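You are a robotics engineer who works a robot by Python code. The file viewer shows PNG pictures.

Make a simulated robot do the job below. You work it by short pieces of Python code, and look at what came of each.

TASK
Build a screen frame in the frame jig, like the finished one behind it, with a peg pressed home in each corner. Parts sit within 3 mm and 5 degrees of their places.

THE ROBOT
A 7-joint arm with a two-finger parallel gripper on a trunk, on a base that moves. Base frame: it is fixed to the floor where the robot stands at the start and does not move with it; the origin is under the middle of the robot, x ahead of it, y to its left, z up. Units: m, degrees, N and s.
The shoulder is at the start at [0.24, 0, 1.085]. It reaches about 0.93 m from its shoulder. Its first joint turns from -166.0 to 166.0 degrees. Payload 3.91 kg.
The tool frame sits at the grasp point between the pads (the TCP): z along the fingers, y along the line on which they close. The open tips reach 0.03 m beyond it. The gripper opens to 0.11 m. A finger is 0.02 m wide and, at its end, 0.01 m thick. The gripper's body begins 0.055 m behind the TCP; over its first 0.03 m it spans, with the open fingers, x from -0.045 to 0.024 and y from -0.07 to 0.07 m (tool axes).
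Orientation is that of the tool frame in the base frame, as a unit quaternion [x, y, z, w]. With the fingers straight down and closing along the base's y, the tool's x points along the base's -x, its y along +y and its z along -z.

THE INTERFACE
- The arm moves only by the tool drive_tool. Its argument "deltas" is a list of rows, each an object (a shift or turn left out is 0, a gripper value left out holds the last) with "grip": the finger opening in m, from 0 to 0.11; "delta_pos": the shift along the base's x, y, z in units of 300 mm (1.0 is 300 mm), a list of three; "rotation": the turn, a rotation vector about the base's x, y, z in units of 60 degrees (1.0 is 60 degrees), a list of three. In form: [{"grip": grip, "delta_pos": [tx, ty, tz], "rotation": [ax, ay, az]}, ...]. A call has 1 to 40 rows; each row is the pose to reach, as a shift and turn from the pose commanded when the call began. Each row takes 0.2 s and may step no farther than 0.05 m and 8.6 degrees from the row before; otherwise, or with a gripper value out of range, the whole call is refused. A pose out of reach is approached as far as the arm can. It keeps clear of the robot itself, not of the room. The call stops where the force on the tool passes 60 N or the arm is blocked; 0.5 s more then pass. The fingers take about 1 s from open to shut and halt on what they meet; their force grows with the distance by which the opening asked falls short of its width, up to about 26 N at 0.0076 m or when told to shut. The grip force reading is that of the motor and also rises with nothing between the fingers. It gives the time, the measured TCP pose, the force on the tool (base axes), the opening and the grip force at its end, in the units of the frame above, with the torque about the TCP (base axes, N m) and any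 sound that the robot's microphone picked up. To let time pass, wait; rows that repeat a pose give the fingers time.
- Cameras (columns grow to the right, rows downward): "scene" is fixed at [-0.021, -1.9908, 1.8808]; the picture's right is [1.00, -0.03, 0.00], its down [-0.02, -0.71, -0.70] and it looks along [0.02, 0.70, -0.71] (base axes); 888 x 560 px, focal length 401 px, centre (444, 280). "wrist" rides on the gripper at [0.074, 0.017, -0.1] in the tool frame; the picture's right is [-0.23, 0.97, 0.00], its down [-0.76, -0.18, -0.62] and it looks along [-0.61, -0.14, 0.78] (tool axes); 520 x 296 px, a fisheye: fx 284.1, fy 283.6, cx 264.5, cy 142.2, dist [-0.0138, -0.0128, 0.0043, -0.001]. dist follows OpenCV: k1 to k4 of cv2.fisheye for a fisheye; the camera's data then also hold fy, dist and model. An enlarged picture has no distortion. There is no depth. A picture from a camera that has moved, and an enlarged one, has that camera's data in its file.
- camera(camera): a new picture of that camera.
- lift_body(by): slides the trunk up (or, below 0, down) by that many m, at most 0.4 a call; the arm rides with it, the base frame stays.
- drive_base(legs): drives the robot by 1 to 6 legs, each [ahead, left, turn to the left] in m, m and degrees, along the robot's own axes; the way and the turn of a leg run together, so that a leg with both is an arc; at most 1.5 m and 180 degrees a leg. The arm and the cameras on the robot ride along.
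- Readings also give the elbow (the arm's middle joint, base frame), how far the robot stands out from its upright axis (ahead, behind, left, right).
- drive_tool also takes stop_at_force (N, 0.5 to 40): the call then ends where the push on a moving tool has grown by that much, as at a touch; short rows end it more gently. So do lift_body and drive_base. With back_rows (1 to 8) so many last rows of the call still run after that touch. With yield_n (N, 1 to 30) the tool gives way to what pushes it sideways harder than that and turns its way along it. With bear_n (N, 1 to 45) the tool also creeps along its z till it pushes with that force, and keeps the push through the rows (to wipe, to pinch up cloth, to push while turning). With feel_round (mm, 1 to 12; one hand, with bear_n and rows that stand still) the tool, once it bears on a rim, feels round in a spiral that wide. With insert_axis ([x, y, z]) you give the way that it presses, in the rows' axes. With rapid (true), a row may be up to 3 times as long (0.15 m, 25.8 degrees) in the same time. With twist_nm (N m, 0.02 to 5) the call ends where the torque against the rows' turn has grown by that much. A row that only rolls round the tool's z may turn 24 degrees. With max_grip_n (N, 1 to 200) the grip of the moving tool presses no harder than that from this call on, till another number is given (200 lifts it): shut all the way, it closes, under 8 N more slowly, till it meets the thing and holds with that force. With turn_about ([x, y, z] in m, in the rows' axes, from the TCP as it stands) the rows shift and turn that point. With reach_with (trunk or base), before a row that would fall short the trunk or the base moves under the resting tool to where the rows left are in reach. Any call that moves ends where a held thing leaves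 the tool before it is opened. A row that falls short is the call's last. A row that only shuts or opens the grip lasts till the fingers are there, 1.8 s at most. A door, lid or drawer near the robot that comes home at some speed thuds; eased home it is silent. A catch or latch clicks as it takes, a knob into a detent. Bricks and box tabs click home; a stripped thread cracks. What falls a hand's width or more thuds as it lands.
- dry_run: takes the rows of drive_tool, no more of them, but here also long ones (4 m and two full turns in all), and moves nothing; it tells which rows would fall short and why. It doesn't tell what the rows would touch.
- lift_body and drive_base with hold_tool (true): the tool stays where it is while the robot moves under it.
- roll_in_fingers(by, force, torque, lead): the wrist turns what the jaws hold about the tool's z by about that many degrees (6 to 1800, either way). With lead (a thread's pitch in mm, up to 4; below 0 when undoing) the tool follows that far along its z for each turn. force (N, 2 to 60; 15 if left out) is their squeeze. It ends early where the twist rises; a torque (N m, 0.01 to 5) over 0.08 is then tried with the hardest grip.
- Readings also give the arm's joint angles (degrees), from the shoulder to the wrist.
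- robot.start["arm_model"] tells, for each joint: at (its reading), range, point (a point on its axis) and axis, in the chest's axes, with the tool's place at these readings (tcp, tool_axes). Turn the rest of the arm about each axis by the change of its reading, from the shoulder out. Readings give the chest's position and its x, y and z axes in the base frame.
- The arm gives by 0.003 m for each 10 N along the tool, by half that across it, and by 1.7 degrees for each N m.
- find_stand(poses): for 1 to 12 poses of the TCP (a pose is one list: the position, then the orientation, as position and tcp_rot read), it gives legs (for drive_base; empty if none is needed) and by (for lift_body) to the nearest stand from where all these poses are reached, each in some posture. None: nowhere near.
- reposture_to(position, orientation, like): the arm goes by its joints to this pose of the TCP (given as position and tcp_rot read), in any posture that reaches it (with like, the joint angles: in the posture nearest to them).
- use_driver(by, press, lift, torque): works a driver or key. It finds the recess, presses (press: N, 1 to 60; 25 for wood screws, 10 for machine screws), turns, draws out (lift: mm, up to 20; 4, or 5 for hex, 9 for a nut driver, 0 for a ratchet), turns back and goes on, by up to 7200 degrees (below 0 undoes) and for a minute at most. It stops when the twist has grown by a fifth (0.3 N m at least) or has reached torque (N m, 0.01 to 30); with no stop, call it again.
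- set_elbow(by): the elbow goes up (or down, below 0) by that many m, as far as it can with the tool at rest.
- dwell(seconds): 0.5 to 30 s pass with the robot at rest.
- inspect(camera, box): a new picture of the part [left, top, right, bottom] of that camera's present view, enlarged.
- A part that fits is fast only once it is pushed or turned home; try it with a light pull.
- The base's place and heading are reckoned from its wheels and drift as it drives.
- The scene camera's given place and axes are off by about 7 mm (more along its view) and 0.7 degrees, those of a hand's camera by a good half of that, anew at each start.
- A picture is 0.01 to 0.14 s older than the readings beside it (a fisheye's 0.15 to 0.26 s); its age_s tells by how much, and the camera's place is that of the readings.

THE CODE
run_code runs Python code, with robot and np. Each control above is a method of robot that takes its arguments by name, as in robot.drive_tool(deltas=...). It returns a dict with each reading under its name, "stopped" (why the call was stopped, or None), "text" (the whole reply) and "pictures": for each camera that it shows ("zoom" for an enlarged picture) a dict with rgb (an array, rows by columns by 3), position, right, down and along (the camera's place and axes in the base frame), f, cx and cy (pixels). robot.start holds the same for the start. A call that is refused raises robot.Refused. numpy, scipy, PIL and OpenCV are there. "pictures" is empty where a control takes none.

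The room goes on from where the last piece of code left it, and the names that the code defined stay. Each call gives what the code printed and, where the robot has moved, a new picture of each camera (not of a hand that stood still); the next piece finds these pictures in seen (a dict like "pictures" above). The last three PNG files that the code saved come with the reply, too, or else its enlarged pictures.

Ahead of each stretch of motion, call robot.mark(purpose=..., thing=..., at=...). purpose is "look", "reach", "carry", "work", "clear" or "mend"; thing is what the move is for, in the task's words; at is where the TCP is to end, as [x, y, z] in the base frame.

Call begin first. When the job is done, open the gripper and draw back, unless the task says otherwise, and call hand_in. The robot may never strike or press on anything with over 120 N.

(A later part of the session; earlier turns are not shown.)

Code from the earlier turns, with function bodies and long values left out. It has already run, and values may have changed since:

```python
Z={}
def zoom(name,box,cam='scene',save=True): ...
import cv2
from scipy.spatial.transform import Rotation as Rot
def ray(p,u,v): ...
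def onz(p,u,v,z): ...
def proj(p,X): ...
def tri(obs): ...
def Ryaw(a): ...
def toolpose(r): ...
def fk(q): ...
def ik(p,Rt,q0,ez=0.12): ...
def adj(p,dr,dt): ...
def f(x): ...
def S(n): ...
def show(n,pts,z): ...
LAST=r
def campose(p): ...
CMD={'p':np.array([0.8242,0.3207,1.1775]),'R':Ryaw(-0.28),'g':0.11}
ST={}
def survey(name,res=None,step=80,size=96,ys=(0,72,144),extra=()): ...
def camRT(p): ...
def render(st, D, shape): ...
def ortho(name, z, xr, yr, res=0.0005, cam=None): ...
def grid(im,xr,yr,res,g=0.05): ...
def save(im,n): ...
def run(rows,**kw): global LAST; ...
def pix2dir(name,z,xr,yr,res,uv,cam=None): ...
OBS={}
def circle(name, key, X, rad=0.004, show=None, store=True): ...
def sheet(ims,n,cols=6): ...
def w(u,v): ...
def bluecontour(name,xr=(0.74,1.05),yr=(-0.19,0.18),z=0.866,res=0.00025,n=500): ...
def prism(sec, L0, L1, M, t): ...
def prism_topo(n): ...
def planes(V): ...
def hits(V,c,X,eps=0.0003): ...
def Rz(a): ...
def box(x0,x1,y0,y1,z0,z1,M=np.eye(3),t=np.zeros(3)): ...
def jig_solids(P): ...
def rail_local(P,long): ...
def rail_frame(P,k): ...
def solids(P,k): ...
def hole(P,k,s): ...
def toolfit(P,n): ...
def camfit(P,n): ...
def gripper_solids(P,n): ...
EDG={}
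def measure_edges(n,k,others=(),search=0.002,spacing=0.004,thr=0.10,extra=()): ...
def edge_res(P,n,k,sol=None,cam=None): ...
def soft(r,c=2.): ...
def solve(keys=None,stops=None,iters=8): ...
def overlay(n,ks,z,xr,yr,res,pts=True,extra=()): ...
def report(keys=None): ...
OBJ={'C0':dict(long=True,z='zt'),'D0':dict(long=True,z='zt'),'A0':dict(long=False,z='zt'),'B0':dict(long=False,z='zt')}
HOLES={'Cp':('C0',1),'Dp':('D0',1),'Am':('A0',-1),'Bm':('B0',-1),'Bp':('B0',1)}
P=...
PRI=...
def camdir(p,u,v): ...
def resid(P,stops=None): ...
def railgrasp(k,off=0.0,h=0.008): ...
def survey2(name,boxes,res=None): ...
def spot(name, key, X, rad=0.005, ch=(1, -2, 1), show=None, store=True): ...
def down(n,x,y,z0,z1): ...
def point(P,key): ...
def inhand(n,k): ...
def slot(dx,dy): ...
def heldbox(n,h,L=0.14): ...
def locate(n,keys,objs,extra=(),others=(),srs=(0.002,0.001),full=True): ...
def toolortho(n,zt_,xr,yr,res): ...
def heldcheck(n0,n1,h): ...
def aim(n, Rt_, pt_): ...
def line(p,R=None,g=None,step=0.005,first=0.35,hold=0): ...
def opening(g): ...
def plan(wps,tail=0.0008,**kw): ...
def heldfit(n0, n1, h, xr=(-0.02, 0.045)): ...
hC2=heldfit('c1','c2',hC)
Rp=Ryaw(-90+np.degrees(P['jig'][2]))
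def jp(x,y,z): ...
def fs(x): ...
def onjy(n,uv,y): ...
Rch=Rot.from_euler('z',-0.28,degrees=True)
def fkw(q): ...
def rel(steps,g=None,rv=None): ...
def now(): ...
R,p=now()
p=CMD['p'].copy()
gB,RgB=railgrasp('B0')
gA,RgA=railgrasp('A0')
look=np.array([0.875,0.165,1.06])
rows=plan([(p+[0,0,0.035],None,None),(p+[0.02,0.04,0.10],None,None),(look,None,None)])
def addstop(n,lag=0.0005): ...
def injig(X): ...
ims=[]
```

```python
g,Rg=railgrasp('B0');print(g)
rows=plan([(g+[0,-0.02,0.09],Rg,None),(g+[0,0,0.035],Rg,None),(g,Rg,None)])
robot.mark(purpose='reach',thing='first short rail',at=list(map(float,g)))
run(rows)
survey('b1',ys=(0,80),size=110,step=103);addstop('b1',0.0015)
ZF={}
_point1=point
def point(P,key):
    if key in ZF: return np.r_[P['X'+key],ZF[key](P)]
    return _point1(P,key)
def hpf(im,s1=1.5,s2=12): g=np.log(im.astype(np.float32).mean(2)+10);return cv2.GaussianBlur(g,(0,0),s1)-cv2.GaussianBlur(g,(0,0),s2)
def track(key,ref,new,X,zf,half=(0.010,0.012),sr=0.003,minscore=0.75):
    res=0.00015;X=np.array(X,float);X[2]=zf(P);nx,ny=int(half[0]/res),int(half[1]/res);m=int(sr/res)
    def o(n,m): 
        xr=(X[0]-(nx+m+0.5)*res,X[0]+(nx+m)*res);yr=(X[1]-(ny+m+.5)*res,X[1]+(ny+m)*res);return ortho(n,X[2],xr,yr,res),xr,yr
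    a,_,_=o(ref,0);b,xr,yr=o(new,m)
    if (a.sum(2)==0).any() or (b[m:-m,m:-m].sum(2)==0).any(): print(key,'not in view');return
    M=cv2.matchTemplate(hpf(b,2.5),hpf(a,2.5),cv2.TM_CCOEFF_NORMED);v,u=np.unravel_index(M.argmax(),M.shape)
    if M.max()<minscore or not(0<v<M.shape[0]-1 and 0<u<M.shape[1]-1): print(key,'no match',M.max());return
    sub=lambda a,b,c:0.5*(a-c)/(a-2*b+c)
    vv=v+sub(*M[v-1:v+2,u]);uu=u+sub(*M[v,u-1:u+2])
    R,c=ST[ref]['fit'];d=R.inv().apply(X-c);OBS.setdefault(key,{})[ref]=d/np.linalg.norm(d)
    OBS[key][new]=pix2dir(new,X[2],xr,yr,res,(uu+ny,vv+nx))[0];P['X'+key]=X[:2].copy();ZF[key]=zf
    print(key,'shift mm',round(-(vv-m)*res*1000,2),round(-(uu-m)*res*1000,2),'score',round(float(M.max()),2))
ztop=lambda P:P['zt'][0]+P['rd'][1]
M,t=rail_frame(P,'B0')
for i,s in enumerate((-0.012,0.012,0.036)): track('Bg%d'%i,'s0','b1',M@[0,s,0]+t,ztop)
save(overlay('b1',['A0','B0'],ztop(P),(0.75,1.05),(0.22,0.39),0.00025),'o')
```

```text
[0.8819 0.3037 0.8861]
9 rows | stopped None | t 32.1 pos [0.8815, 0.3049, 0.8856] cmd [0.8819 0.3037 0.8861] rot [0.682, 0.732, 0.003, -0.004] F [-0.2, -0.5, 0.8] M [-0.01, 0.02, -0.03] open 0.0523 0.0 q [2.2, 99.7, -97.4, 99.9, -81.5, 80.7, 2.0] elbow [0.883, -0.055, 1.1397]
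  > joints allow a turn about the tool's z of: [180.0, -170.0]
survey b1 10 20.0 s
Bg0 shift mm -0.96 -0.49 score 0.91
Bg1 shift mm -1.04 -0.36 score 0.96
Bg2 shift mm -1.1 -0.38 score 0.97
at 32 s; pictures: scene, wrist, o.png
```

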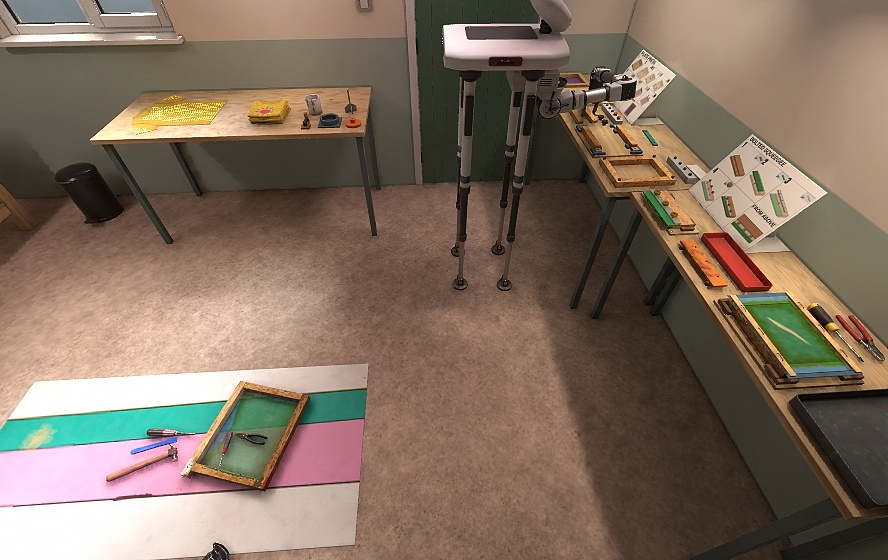

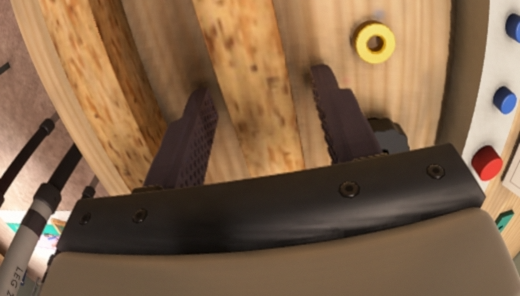

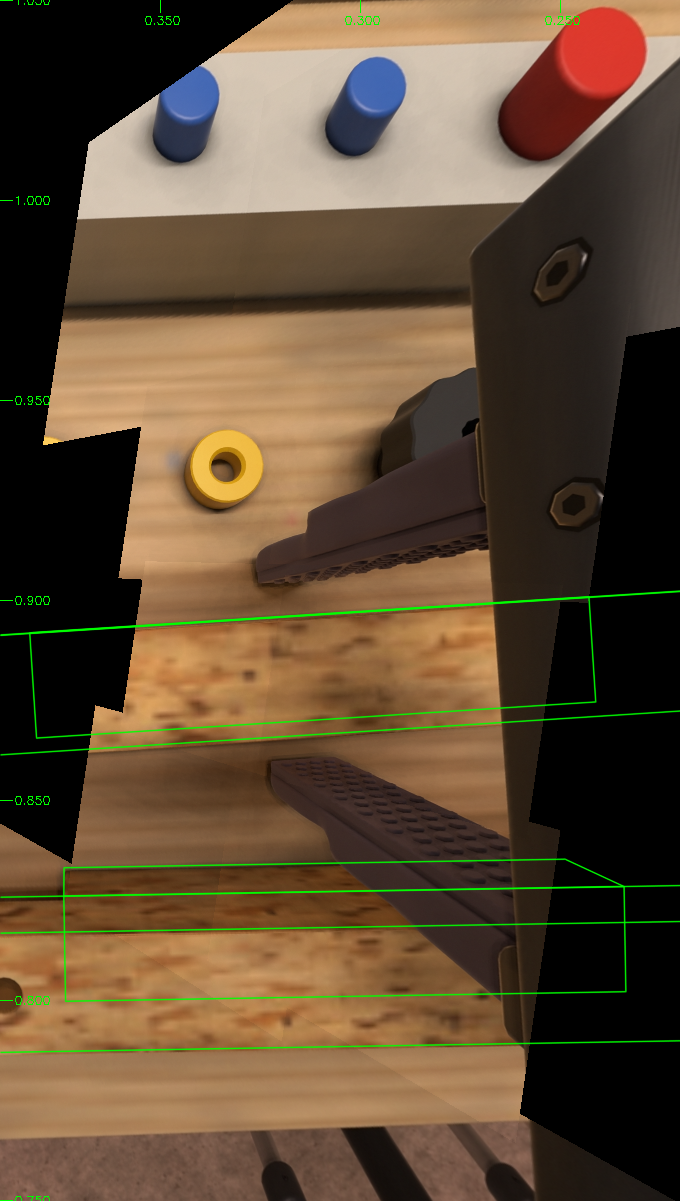

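```python
HOLES['Ap']=('A0',1)
locate('b1',[('Ap',.0044)],['A0','B0'],srs=(0.002,0.001))
report(['he','zt','rd','A0','B0','Tb1'])
hB,da=inhand('b1','B0');print(hB,da)
robot.mark(purpose='reach',thing='first short rail',at=list(map(float,CMD['p'])))
r=run(opening(0.0));assert 0.024<r['opening']<0.032
Rs=Ryaw(np.degrees(P['jig'][2]));tp=slot(0,0.1258)-Rs.apply(hB*[1,0,1]);hov=tp+[0,0,0.055];p=CMD['p'].copy()
rows=plan([(p+[0,0,0.045],None,None),(p+[0.001,-0.015,0.078],Ryaw(-80),None),(hov+[-0.002,0.03,0.014],Ryaw(-8),None),(hov,Rs,None)])
print(robot.dry_run(deltas=rows)['text'])
robot.mark(purpose='carry',thing='first short rail',at=list(map(float,tp)))
run(rows)
survey('b2',ys=(0,80),size=110,step=103);addstop('b2',0.001)
hB2=heldfit('b1','b2',hB);print(hB2)
save(overlay('b2',['jig','C1','D1'],P['zp'][0]+0.015,(0.8,1.1),(-0.15,0.33),0.0004),'o')
```

```text
b1 edges [53, 39] cost 204.24943855532027 [('A0', np.float64(0.21)), ('B0', np.float64(0.63))]
b1 tool-cmd [-0.83  0.82  0.32] [0.42 0.14 0.43]
he [-4.7  0.4 -1.4  1.6  3.7 -7.7] +- [0.3 0.2 0.5 0.5 0.7 0.7]
zt [848.3] +- [0.5]
rd [ 29.8  29.5 279.7 219.6  30.2] +- [0.  0.1 0.2 0.2 0.1]
A0 [803.3 294.5  18.3] +- [0.3 0.3 1. ]
B0 [881.6 303.7  65.5] +- [0.3 0.3 1. ]
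Tb1 [ 0.6  0.3  0.3 -0.1 -0.2 -0.1] +- [0.2 0.2 0.2 0.9 0.9 0.7]
[-0.0011  0.0006  0.0381] [-0.1152 -0.4252  0.3646]
1 rows | stopped None | t 32.8 pos [0.8815, 0.305, 0.8857] cmd [0.8819 0.3037 0.8861] rot [0.681, 0.732, 0.003, -0.004] F [-0.1, -0.4, -1.1] M [-0.04, -0.03, -0.04] open 0.0295 25.9 q [2.2, 99.8, -97.3, 99.9, -81.5, 80.7, 2.0] elbow [0.883, -0.055, 1.1397]
  > mean force: [0.08, -0.33, 0.01]
  > joints allow a turn about the tool's z of: [180.0, -170.0]
every row is in reach
16 rows | stopped None | t 36.2 pos [0.892, 0.1226, 0.9529] cmd [0.8933 0.1226 0.9532] rot [-0.021, 1.0, 0.001, -0.003] F [-1.3, 0.5, -0.9] M [-0.02, -0.01, -0.03] open 0.0295 26.2 q [31.9, 97.4, -82.6, 119.6, -79.5, 92.7, -94.3] elbow [0.8494, -0.2361, 1.1333]
  > joints allow a turn about the tool's z of: [270.0, -80.0]
survey b2 10 19.2 s
grain shift mm [-0.06 -0.04  0.05] pitch,yaw deg [0.91 0.13] misfit 0.322
[-0.0012 -0.      0.0382]
at 36 s; pictures: scene, wrist, c.png, o.png
```

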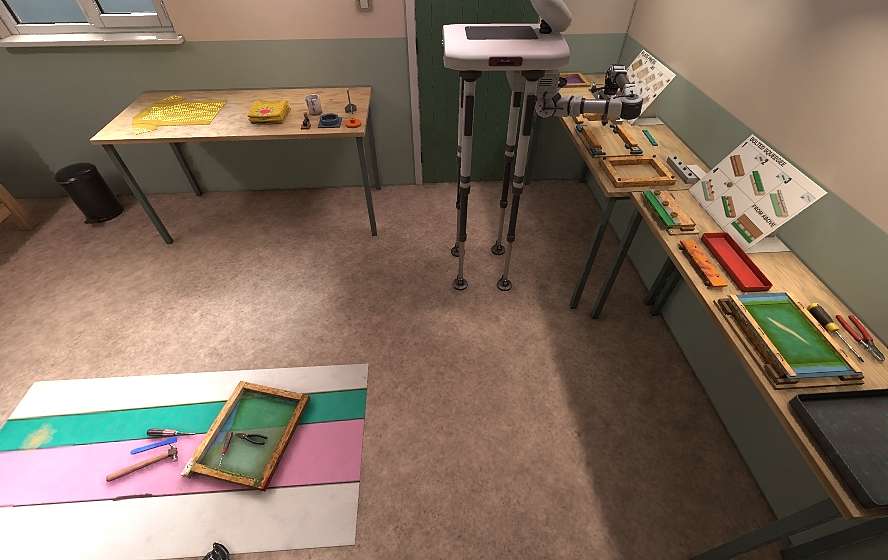

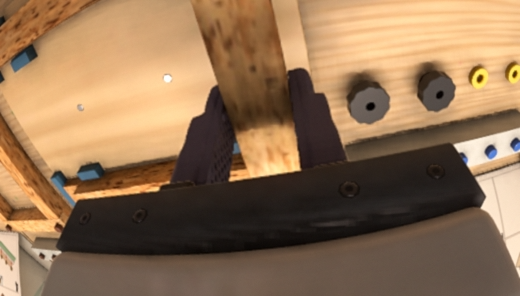

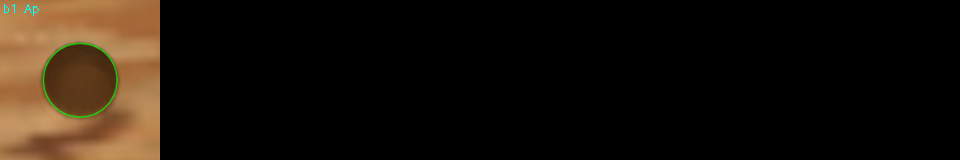

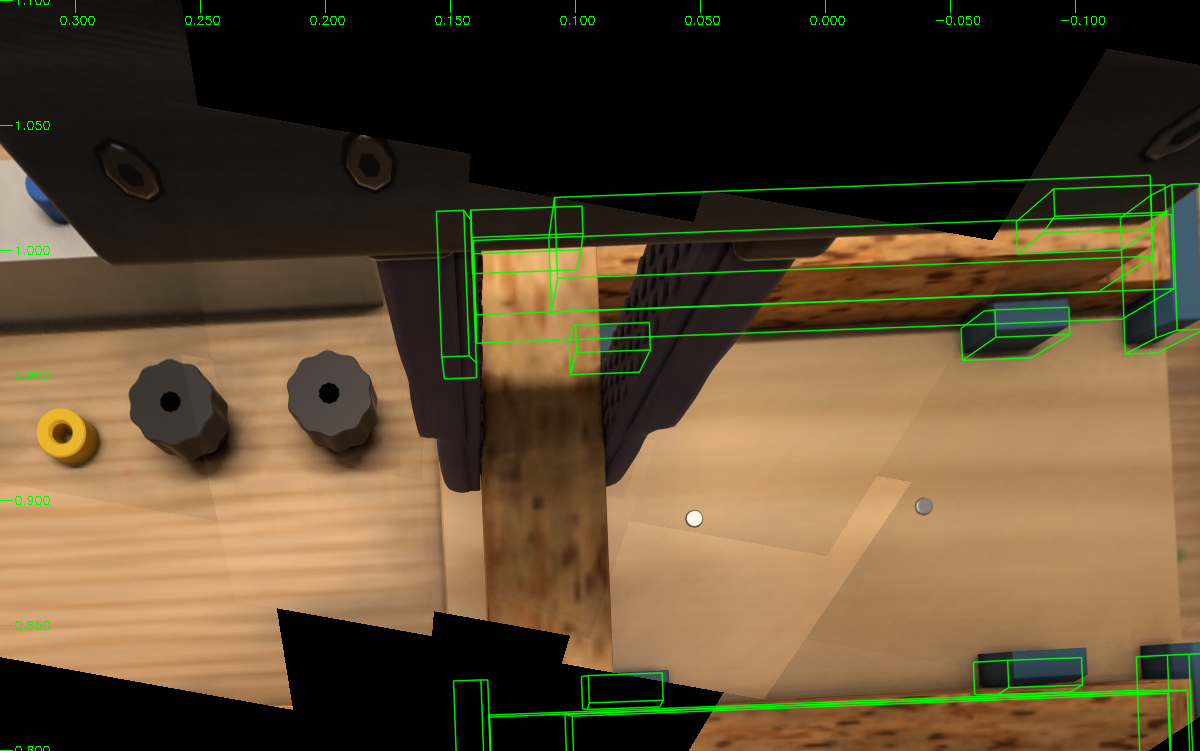

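```python
PRI['Tb2']=(np.zeros(6),np.r_[[0.002]*3,[np.radians(0.3)]*3])
locate('b2',[('sc1',.0038),('sc2',.0038)],['jig','D1','C1'],extra=[heldbox('b2',hB2,0.11)],srs=(0.003,0.002,0.001))
report(['he','zp','jig','D1','C1','Tb2'])
for n in ST: print(n,(P['T'+n][:3]*1000).round(2),np.degrees(P['T'+n][3:]).round(2))
R,p=now();print('fk-cmd',(p-CMD['p'])*1000,np.degrees((R*CMD['R'].inv()).as_rotvec()))
save(overlay('b2',['jig','C1','D1'],P['zp'][0]+0.015,(0.78,1.05),(-0.2,0.2),0.0003),'o')
```

```text
b2 edges [115, 2, 91] cost 229.22479566595254 [('jig', np.float64(0.14)), ('C1', np.float64(0.28))]
b2 tool-cmd [-0.64  1.86  2.09] [ 0.08  0.43 -0.58]
he [-4.7  0.4 -1.4  1.6  3.7 -7.7] +- [0.3 0.2 0.5 0.5 0.6 0.7]
zp [860.1] +- [0.5]
jig [899.1  -3.1  36.5] +- [0.2 0.3 0.9]
D1 [994.6   0.5  37.4] +- [0.2 0.3 1.1]
C1 [803.8  -6.   38. ] +- [0.2 0.3 1. ]
Tb2 [ -0.2   1.8   0.9   0.8   0.4 -16.6] +- [0.3 0.3 0.4 1.3 1.2 0.7]
s0 [-0.78  0.38  0.25] [ 0.03  0.03 -0.02]
s1 [ 0.2  -0.36 -0.11] [0.02 0.05 0.02]
d1 [-0.4  -0.04 -0.06] [0.05 0.   0.03]
d2 [ 0.66  0.25 -0.07] [ 0.   -0.09  0.04]
d3 [0.31 0.41 0.32] [ 0.03  0.01 -0.01]
c1 [-0.48 -0.12  1.99] [-0.01 -0.04  0.03]
c2 [ 0.1  -0.26  0.19] [-0.03 -0.01 -0.  ]
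c3 [-0.32  0.19 -0.31] [ 0.02  0.01 -0.01]
e1 [ 0.11 -0.89 -0.36] [-0.07  0.09 -0.04]
b1 [0.61 0.33 0.32] [-0.   -0.01 -0.  ]
b2 [-0.2   1.75  0.95] [ 0.05  0.02 -0.95]
fk-cmd [-0.4381  0.1015  1.1462] [0.0276 0.4055 0.373 ]
at 36 s; pictures: c.png, o.png
```

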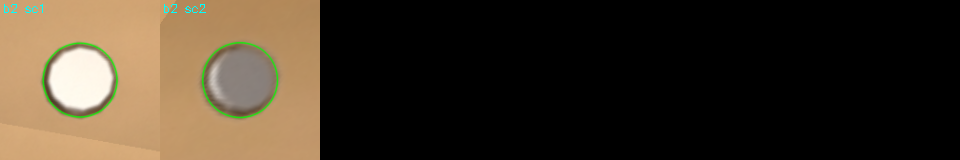

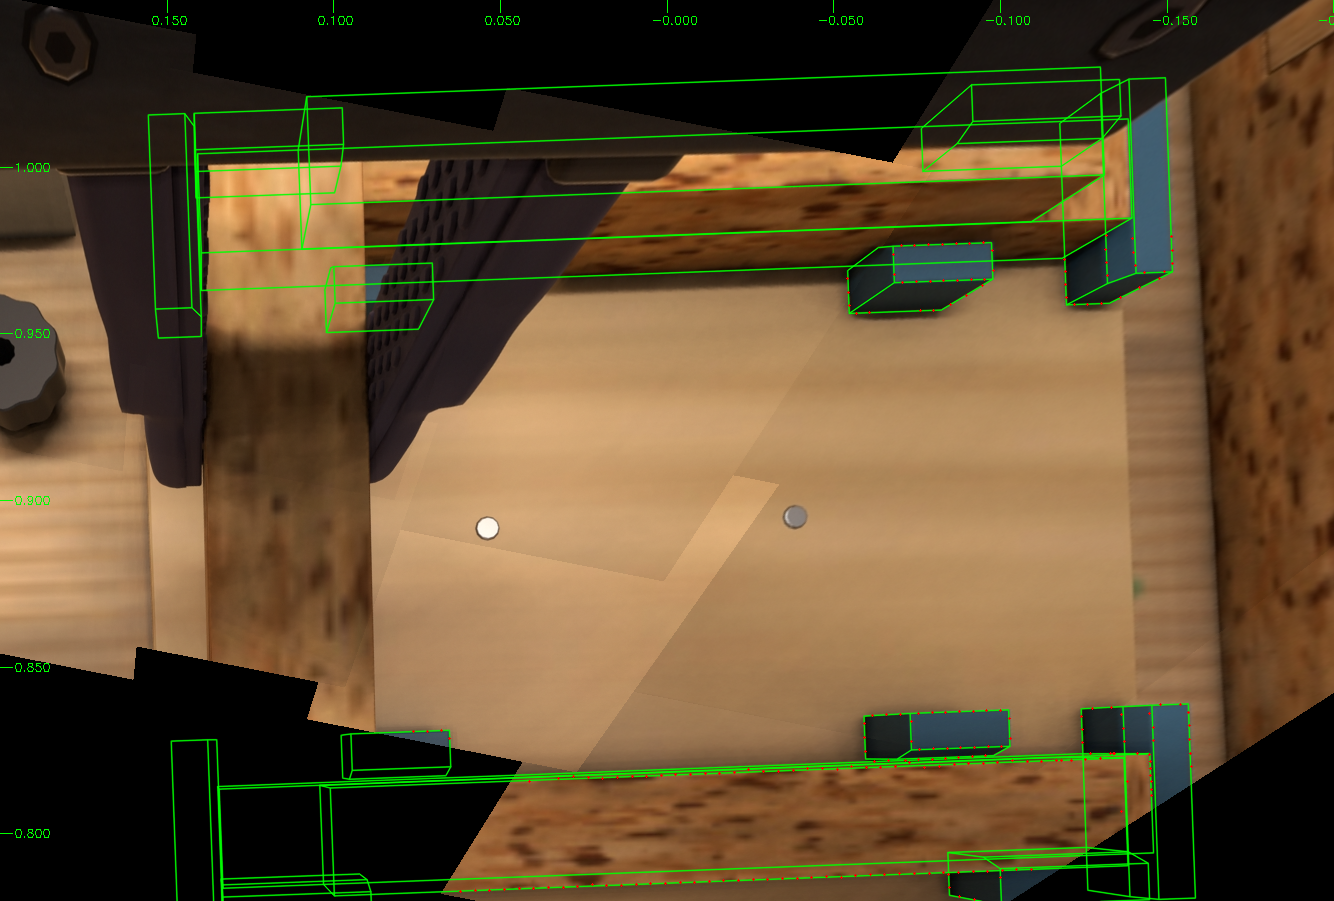

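```python
Rs=Ryaw(np.degrees(P['jig'][2]));tp=slot(0.0001,0.1262)-Rs.apply(hB2)
pc=tp+[0.0002,0,0.0185];Rc=Rot.from_euler('yz',[-0.2,-0.3],degrees=True)*Rs
d=(pc-CMD['p'])*1000;rv=np.degrees((Rc*CMD['R'].inv()).as_rotvec())
rows=rel([[d[0],d[1],d[2]*s] for s in(0.25,0.65,0.92,0.99,1,1)],rv=rv)
robot.mark(purpose='carry',thing='first short rail',at=list(map(float,tp)))
run(rows)
survey('b3',ys=(0,80),size=110,step=103);addstop('b3');PRI['Tb3']=(np.zeros(6),np.r_[[0.001]*3,[np.radians(0.2)]*3])
locate('b3',[('sc1',.0038),('sc2',.0038)],['jig','C1'],extra=[heldbox('b3',hB2,0.11)],srs=(0.002,0.001));report(['Tb3'])
def heldreport(R,p,h,dy=0):
    for s in(-1,1): print('end',injig(p+R.apply(h+[-s*0.095,0,0])).round(2))
heldreport(*toolfit(P,'b3'),hB2);heldreport(*now(),hB2)
print(heldfit('b1','b3',hB))
save(np.hstack([toolortho(n,hB2[2]-0.03,(-0.03,0.05),(-0.025,0.025),0.0001) for n in('b1','b3')]),'held')
zoom('z',[572,112,642,150])
```

```text
6 rows | stopped None | t 37.5 pos [0.8936, 0.1226, 0.9168] cmd [0.8936 0.123  0.9168] rot [-0.017, 1.0, 0.0, -0.004] F [-1.1, -0.1, -1.4] M [-0.01, 0.01, -0.05] open 0.0295 26.3 q [31.8, 94.7, -86.3, 120.3, -83.6, 90.8, -93.5] elbow [0.8491, -0.2358, 1.1177]
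  > joints allow a turn about the tool's z of: [270.0, -70.0]
survey b3 10 19.8 s
b3 edges [3, 21] cost 281.0383448955715 [('jig', np.float64(4.56)), ('C1', np.float64(1.42))]
b3 tool-cmd [-0.57  2.47  4.35] [-0.16  0.6  -1.09]
Tb3 [ -0.5   2.4   0.3  -3.3  -1.4 -21.2] +- [0.3 0.3 0.3 1.5 2.6 0.9]
end [-95.49 131.    23.59]
end [ 94.45 126.35  22.27]
end [-95.1  126.7   23.38]
end [ 94.89 126.09  21.8 ]
grain shift mm [-0.09 -0.05  0.08] pitch,yaw deg [0.66 0.06] misfit 0.363
[-0.0012 -0.0001  0.0382]
z {'f': 5083.3, 'cx': -1623.8, 'cy': 2170.2}
at 38 s; pictures: scene, wrist, c.png, held.png, z.png
```

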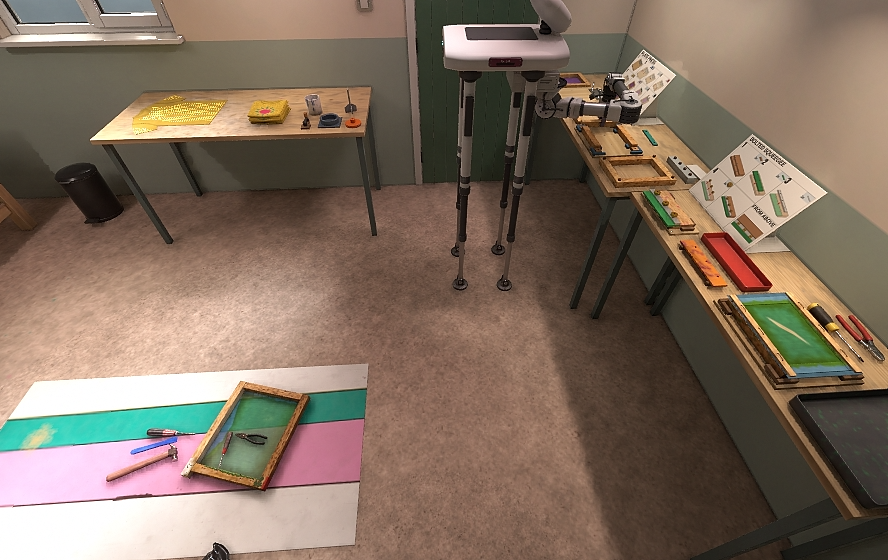

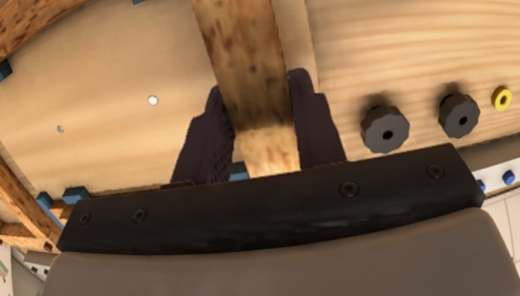

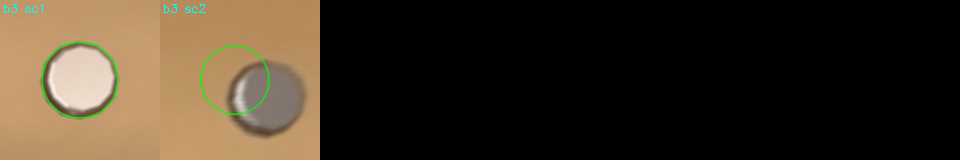

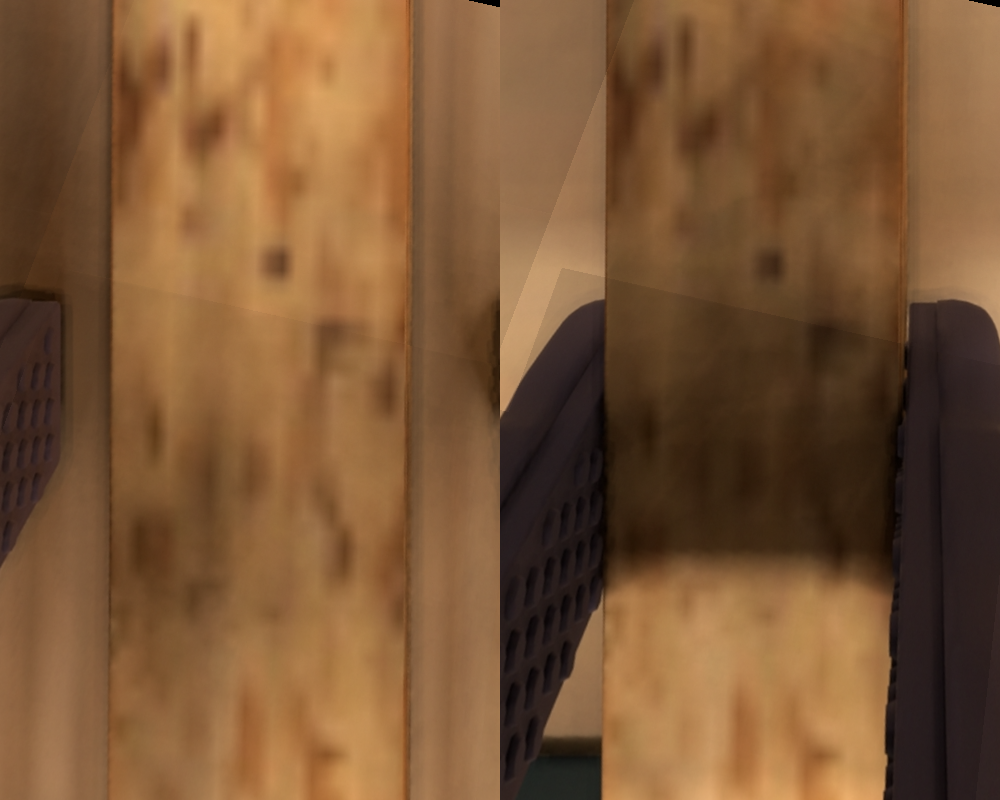

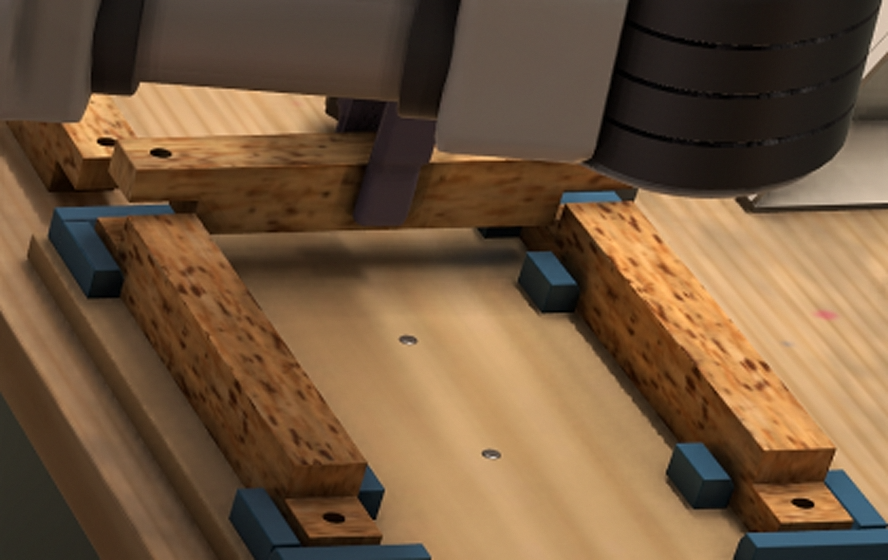

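```python
for n in ST: print(n,ST[n]['chest'])
print(LAST['trunk travel left (down, up)'],LAST['chest axes'],LAST['robot x, y, heading'])
```

```text
s0 [ 0.4276 -0.0747  1.0853]
s1 [ 0.4278 -0.0746  1.0854]
d1 [ 0.4278 -0.0746  1.0854]
d2 [ 0.428  -0.0747  1.0854]
d3 [ 0.4279 -0.0747  1.0854]
c1 [ 0.4279 -0.0747  1.0854]
c2 [ 0.4279 -0.0747  1.0854]
c3 [ 0.4278 -0.0747  1.0853]
e1 [ 0.4278 -0.0748  1.085 ]
b1 [ 0.4278 -0.0747  1.085 ]
b2 [ 0.4279 -0.0747  1.0849]
b3 [ 0.4283 -0.0752  1.0814]
[-0.6, 0.082] [[1.0, -0.005, 0.0], [0.005, 1.0, 0.0], [0.0, 0.0, 1.0]] [0.2903, -0.0745, -0.2]
at 38 s; pictures: none, as the robot has not moved
```

```python
def fkw(q,ch):
    x,R,_=fk(q);return Rch*Rot.from_matrix(R),np.array(ch)+Rch.apply(x)
def now(): return fkw(LAST['joint angles'],LAST['chest position'])
def addstop(n,lag=0.0004,ang=0.06):
    st=ST[n];st['R0'],st['p0']=fkw(st['q'],st['chest'])
    P['T'+n]=np.zeros(6);PRI['T'+n]=(np.zeros(6),np.r_[[lag]*3,[np.radians(ang)]*3]);st['fit']=camfit(P,n)
for k in list(EDG):
    if k[0]=='b3': del EDG[k]
for k in('sc1','sc2'): del OBS[k]['b3']
for n in list(ST):
    old=P['T'+n].copy();addstop(n,*{'c1':(0.002,0.1),'b2':(0.002,1),'e1':(0.0007,0.1),'b3':(0.001,0.2)}.get(n,(0.0004,0.06)))
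    if n!='b3': P['T'+n]=old
print(solve())
locate('b3',[('sc1',.0038),('sc2',.0038)],['jig','C1'],extra=[heldbox('b3',hB2,0.11)],srs=(0.002,0.001));report(['Tb3','he','jig','zp'])
heldreport(*toolfit(P,'b3'),hB2);heldreport(*now(),hB2)
for k in('C1','D1'): print(k,injig(hole(P,k,1)),injig(hole(P,k,-1)))
save(overlay('b3',['jig','C1','D1'],P['zp'][0]+0.015,(0.78,1.02),(-0.2,0.2),0.0003),'o')
```

```text
219.6749218693225
b3 edges [46, 48] cost 245.22659760005368 [('jig', np.float64(0.13)), ('C1', np.float64(0.48))]
b3 tool-cmd [-0.22 -0.04  0.45] [0.02 0.66 0.12]
Tb3 [-0.8  0.4  0.3  0.  -0.4 -0.2] +- [0.3 0.3 0.3 1.2 1.4 0.6]
he [-4.7  0.3 -1.4  1.7  3.9 -8.1] +- [0.2 0.2 0.4 0.5 0.7 0.8]
jig [899.2  -3.2  36.8] +- [0.2 0.3 0.9]
zp [860.1] +- [0.5]
end [-95.3  126.62  19.72]
end [ 94.69 125.95  18.22]
end [-94.54 126.17  19.41]
end [ 95.45 125.54  17.83]
C1 [-95.482  125.6291  14.7665] [ -95.055  -124.4179   14.7665]
D1 [ 95.4725 125.1798  14.7665] [  95.6833 -124.8675   14.7665]
at 38 s; pictures: c.png, o.png
```

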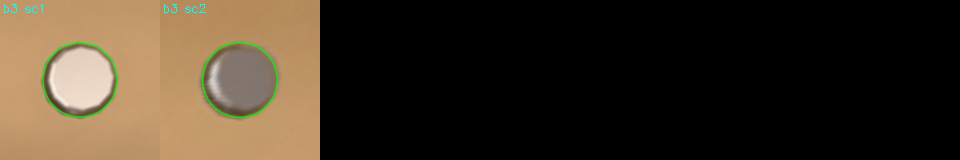

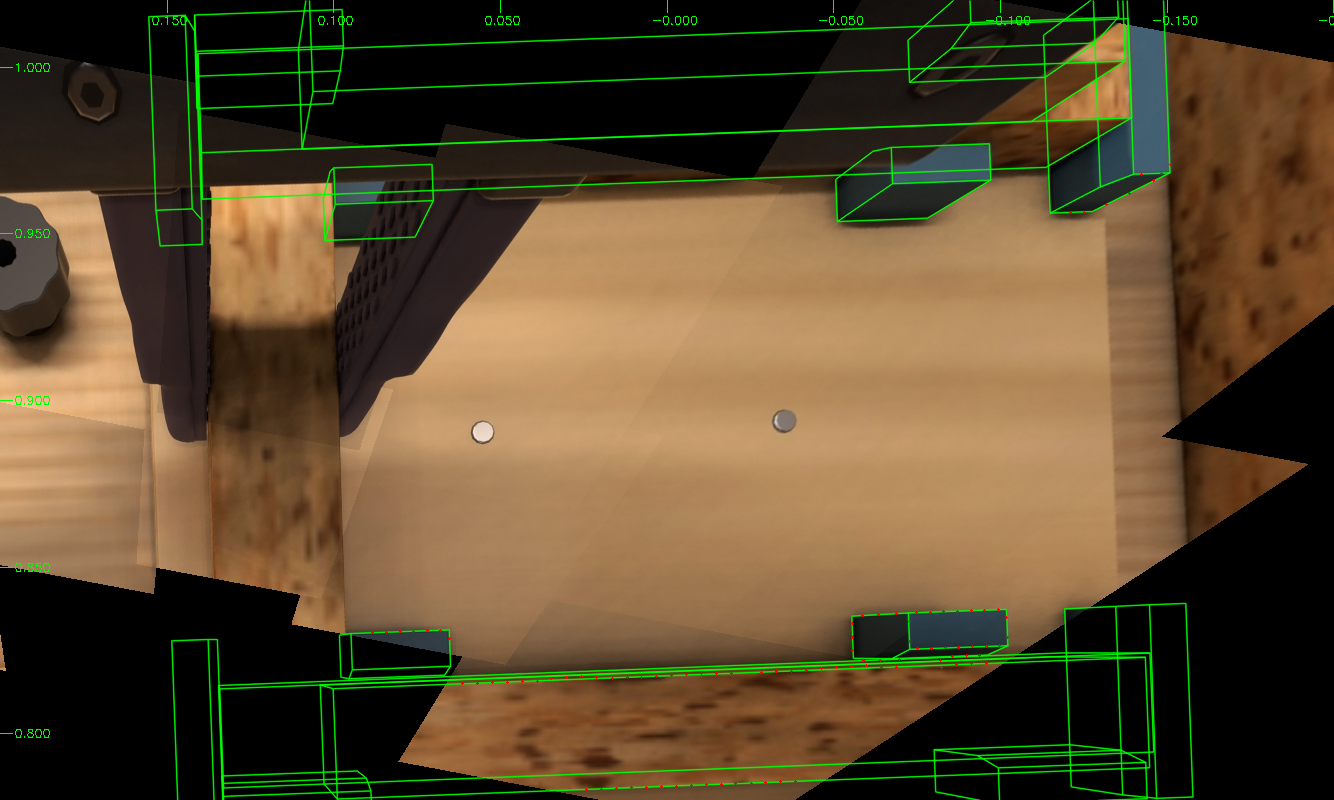

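```python
robot.mark(purpose='carry',thing='first short rail',at=list(map(float,CMD['p']+[0,-0.0008,-0.02])))
r=run(rel([(0,0,-3),(0,0,-5.5),(0,-0.8,-8),(0,-0.8,-12),(0,-0.8,-16),(0,-0.8,-19),(0,-0.8,-20.3),(0,-0.8,-20.3),(0,-0.8,-20.3)]),stop_at_force=12)
heldreport(*now(),hB2)
zoom('z',[572,112,642,150])
```

```text
9 rows | stopped None | t 39.5 pos [0.8927, 0.1202, 0.8975] cmd [0.8936 0.1222 0.8965] rot [-0.019, 1.0, 0.0, -0.005] F [0.2, -0.5, 2.9] M [-0.05, 0.03, 0.08] open 0.0295 25.7 q [32.0, 93.5, -88.7, 120.8, -85.9, 89.4, -93.6] elbow [0.8506, -0.2384, 1.104]
  > mean force: [0.21, -0.24, 3.46]
  > joints allow a turn about the tool's z of: [270.0, -70.0]
end [-95.12 124.11  -0.29]
end [ 94.87 124.18  -1.73]
z {'f': 5083.3, 'cx': -1623.8, 'cy': 2170.2}
at 40 s; pictures: scene, wrist, z.png
```

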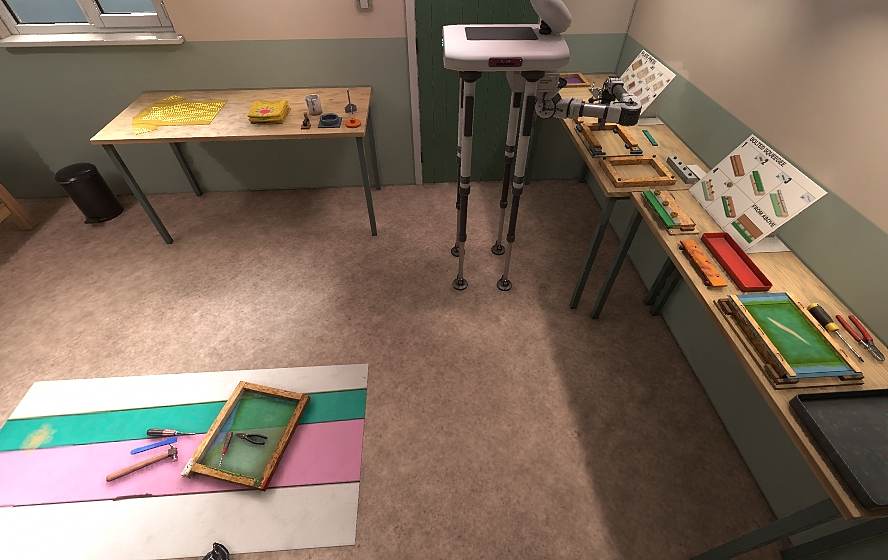

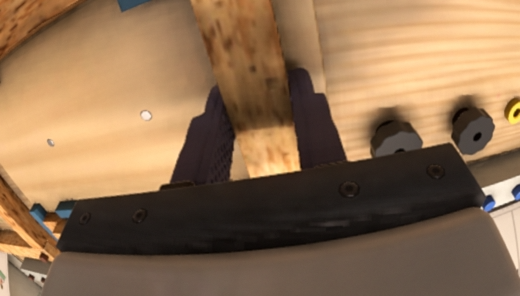

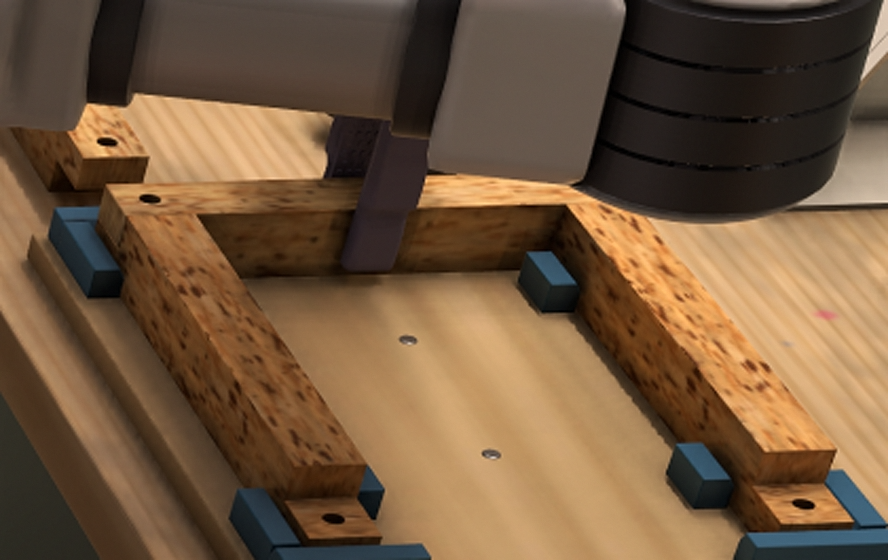

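```python
robot.mark(purpose='clear',thing='first short rail',at=list(map(float,CMD['p']+[0,0,0.04])))
run(opening(0.052))
g,Rg=railgrasp('A0');p=CMD['p'].copy()
def settle(rows,n=1): return rows+[rows[-1]]*n
rows=plan([(p+[0,0,0.032],None,None),(p+[-0.012,0.025,0.06],Ryaw(-8),None),(g+[0.004,-0.01,0.06],Ryaw(-84),None),(g+[0,0,0.03],Rg,None),(g,Rg,None)])
print(robot.dry_run(deltas=rows)['text'])
robot.mark(purpose='reach',thing='second short rail',at=list(map(float,g)))
run(rows)
survey('a1',ys=(0,80),size=110,step=103);addstop('a1',0.001,0.1)
M,t=rail_frame(P,'A0')
ST['s0']['tiles'].append(Z['a_B']);
for i,s in enumerate((-0.012,0.012,0.036)):
    track('Ag%d'%i,'b1','a1',M@[0,s,0]+t,ztop)
save(overlay('a1',['A0'],ztop(P),(0.72,1.0),(0.2,0.39),0.00025),'o')
zoom('z',[575,112,665,172])
```

```text
1 rows | stopped None | t 40.7 pos [0.8927, 0.1202, 0.8975] cmd [0.8936 0.1222 0.8965] rot [-0.019, 1.0, 0.0, -0.005] F [0.6, -0.2, 0.7] M [-0.01, 0.03, -0.02] open 0.0526 0.1 q [32.0, 93.5, -88.7, 120.8, -85.8, 89.4, -93.6] elbow [0.8506, -0.2384, 1.104]
  > mean force: [0.33, -0.01, -0.24]
  > joints allow a turn about the tool's z of: [270.0, -70.0]
every row is in reach
17 rows | stopped None | t 44.4 pos [0.8013, 0.2928, 0.886] cmd [0.8033 0.2943 0.8862] rot [0.701, 0.713, 0.002, -0.001] F [0.2, -0.5, 0.3] M [0.02, 0.02, -0.03] open 0.0526 0.0 q [1.9, 102.8, -97.2, 112.4, -80.9, 78.4, 17.4] elbow [0.8797, -0.0535, 1.1599]
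  > joints allow a turn about the tool's z of: [160.0, -190.0]
survey a1 10 18.6 s
Ag0 no match 0.7425257
Ag1 shift mm 1.12 -0.26 score 0.95
Ag2 shift mm 1.05 -0.61 score 0.95
z {'f': 3739.9, 'cx': -1198.7, 'cy': 1568.0}
at 44 s; pictures: scene, wrist, o.png, z.png
```

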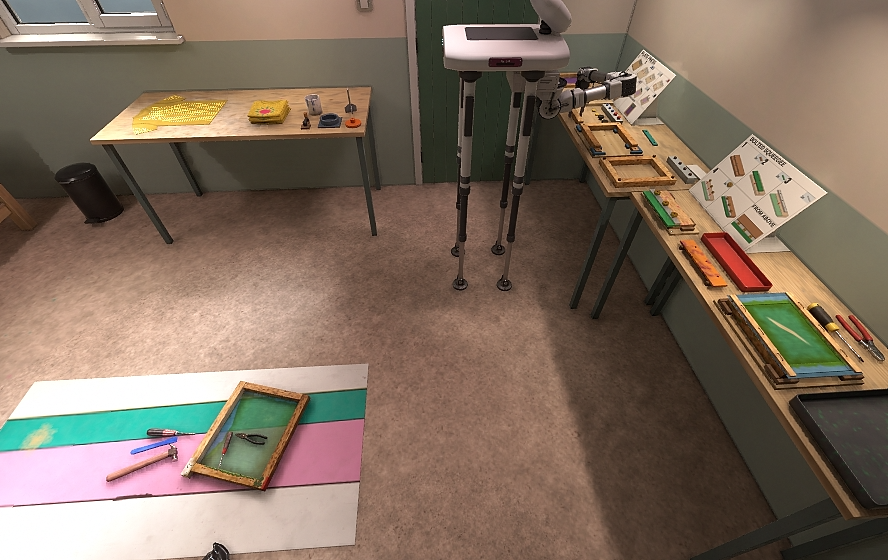

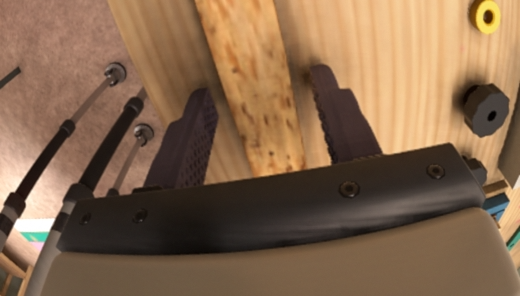

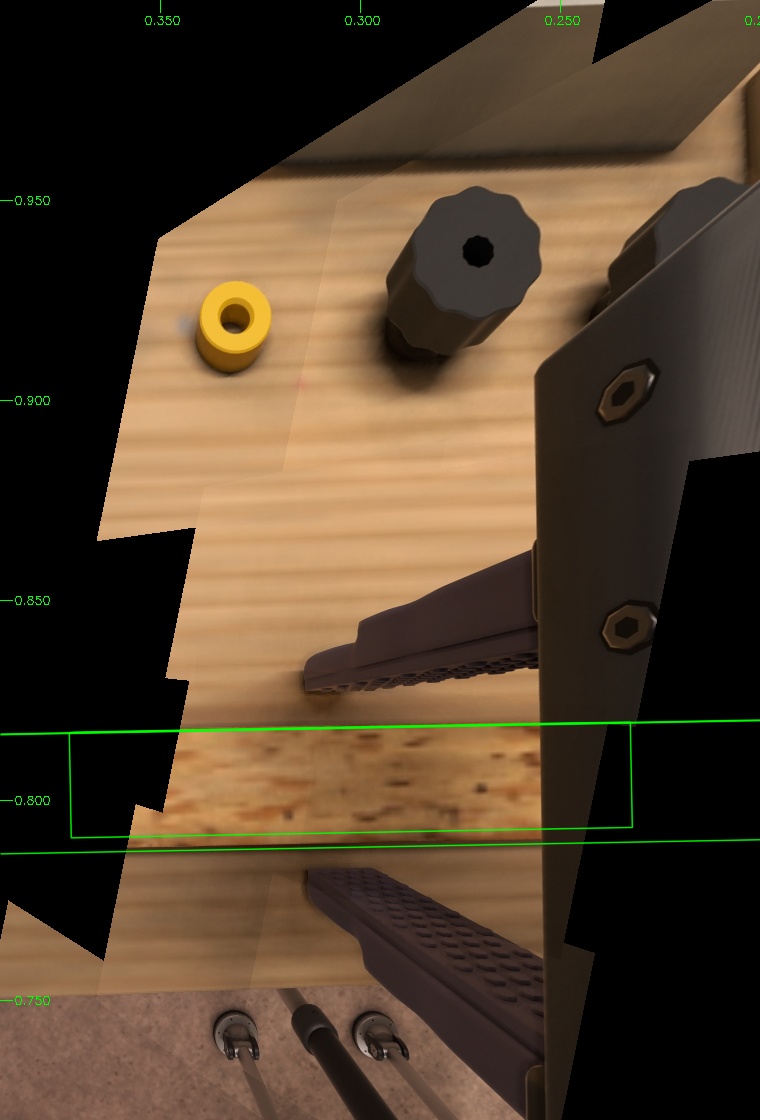

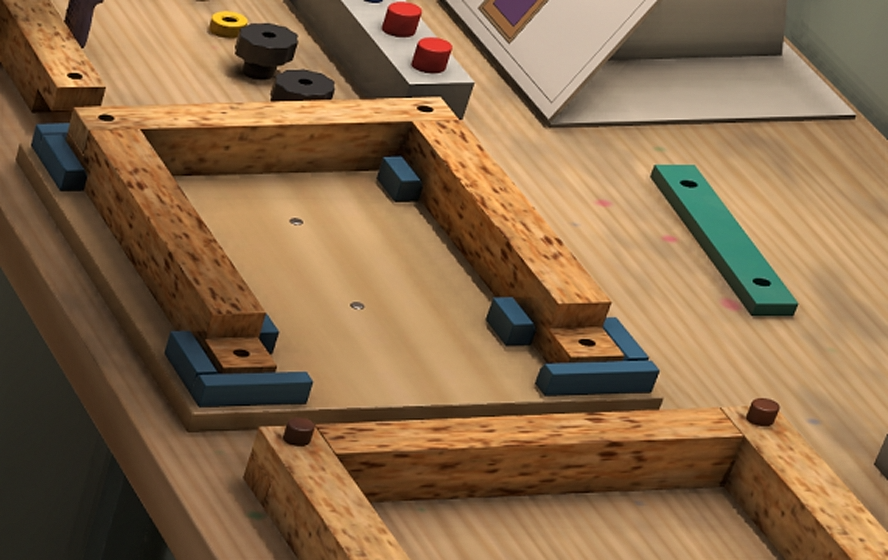

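```python
for i,s in enumerate((-0.012,0.012,0.036)):
    if i==0: track('Ag%d'%i,'s0','a1',M@[0,s,0]+t,ztop)
    else: track('Ah%d'%i,'s0','a1',M@[0,s,0]+t,ztop)
locate('a1',[],['A0'],srs=(0.002,0.001));report(['Ta1','A0'])
hA,da=inhand('a1','A0');print(hA,da)
robot.mark(purpose='reach',thing='second short rail',at=list(map(float,CMD['p'])))
r=run(opening(0.0));assert 0.024<r['opening']<0.032
Rs=Ryaw(np.degrees(P['jig'][2]));tp=slot(0.0002,-0.1263)-Rs.apply(hA*[1,0,1]);hov=tp+[0,0,0.052];p=CMD['p'].copy()
Rc=Rot.from_euler('yz',[-0.3,-0.3],degrees=True)*Rs
rows=plan([(p+[0,0,0.045],None,None),(p+[0.012,-0.04,0.085],Ryaw(-82),None),(hov+[-0.005,0.05,0.02],Ryaw(0),None),(hov,Rc,None)],tail=0.0004)
rows=settle(rows)
print(robot.dry_run(deltas=rows)['text'])
robot.mark(purpose='carry',thing='second short rail',at=list(map(float,tp)))
run(rows)
survey('a2',ys=(0,80),size=110,step=103);addstop('a2',0.001,0.2)
hA2=heldfit('a1','a2',hA);print(hA2)
OBJ['B1']=dict(long=False,z='zp');P['B1']=np.r_[slot(0,0.1247)[:2],P['jig'][2]+np.pi/2];PRI['B1']=(P['B1'].copy(),np.array([.002,.002,.01]))
for k in('C','D'):
    OBJ[k+'2']=dict(long=True,z='zp');P[k+'2']=P[k+'1'].copy();PRI[k+'2']=(P[k+'2'].copy(),np.array([.001,.001,.004]))
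save(overlay('a2',['jig','C2','D2','B1'],P['zp'][0]+0.03,(0.78,1.08),(-0.33,0.17),0.0004),'o')
```

```text
Ag0 shift mm 0.8 -0.01 score 0.97
Ah1 shift mm 0.84 -0.35 score 0.97
Ah2 shift mm 0.77 -0.6 score 0.96
a1 edges [38] cost 273.8068881981856 [('A0', np.float64(0.73))]
a1 tool-cmd [-1.46  0.44  1.62] [ 0.22 -0.11 -0.03]
Ta1 [-0.7  1.1  1.5 -0.6 -0.  -1.5] +- [0.2 0.2 0.2 1.6 1.7 1. ]
A0 [803.3 294.3  18.4] +- [0.3 0.3 1. ]
[-0.0007  0.0014  0.0396] [ 0.1148 -0.2222 -0.0186]
1 rows | stopped None | t 45.6 pos [0.8015, 0.2928, 0.886] cmd [0.8033 0.2943 0.8862] rot [0.701, 0.713, 0.002, -0.001] F [0.1, 0.3, -0.6] M [0.01, -0.03, -0.01] open 0.0293 26.0 q [1.9, 102.8, -97.2, 112.4, -80.9, 78.3, 17.4] elbow [0.8797, -0.0535, 1.1599]
  > mean force: [0.19, 0.14, 0.14]
  > joints allow a turn about the tool's z of: [160.0, -190.0]
every row is in reach
20 rows | stopped None | t 49.7 pos [0.9035, -0.1316, 0.9525] cmd [ 0.9034 -0.1294  0.9517] rot [-0.014, 1.0, -0.001, -0.004] F [0.7, -0.4, -0.2] M [0.0, 0.0, 0.01] open 0.0293 26.2 q [70.9, 91.5, -78.5, 126.2, -81.7, 98.7, -125.9] elbow [0.681, -0.4032, 1.0981]
  > joints allow a turn about the tool's z of: [280.0, -40.0]
survey a2 10 18.5 s
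grain shift mm [ 0.45  0.08 -0.99] pitch,yaw deg [0.11 0.02] misfit 0.229
[-0.0002  0.0001  0.0386]
at 50 s; pictures: scene, wrist, o.png
```

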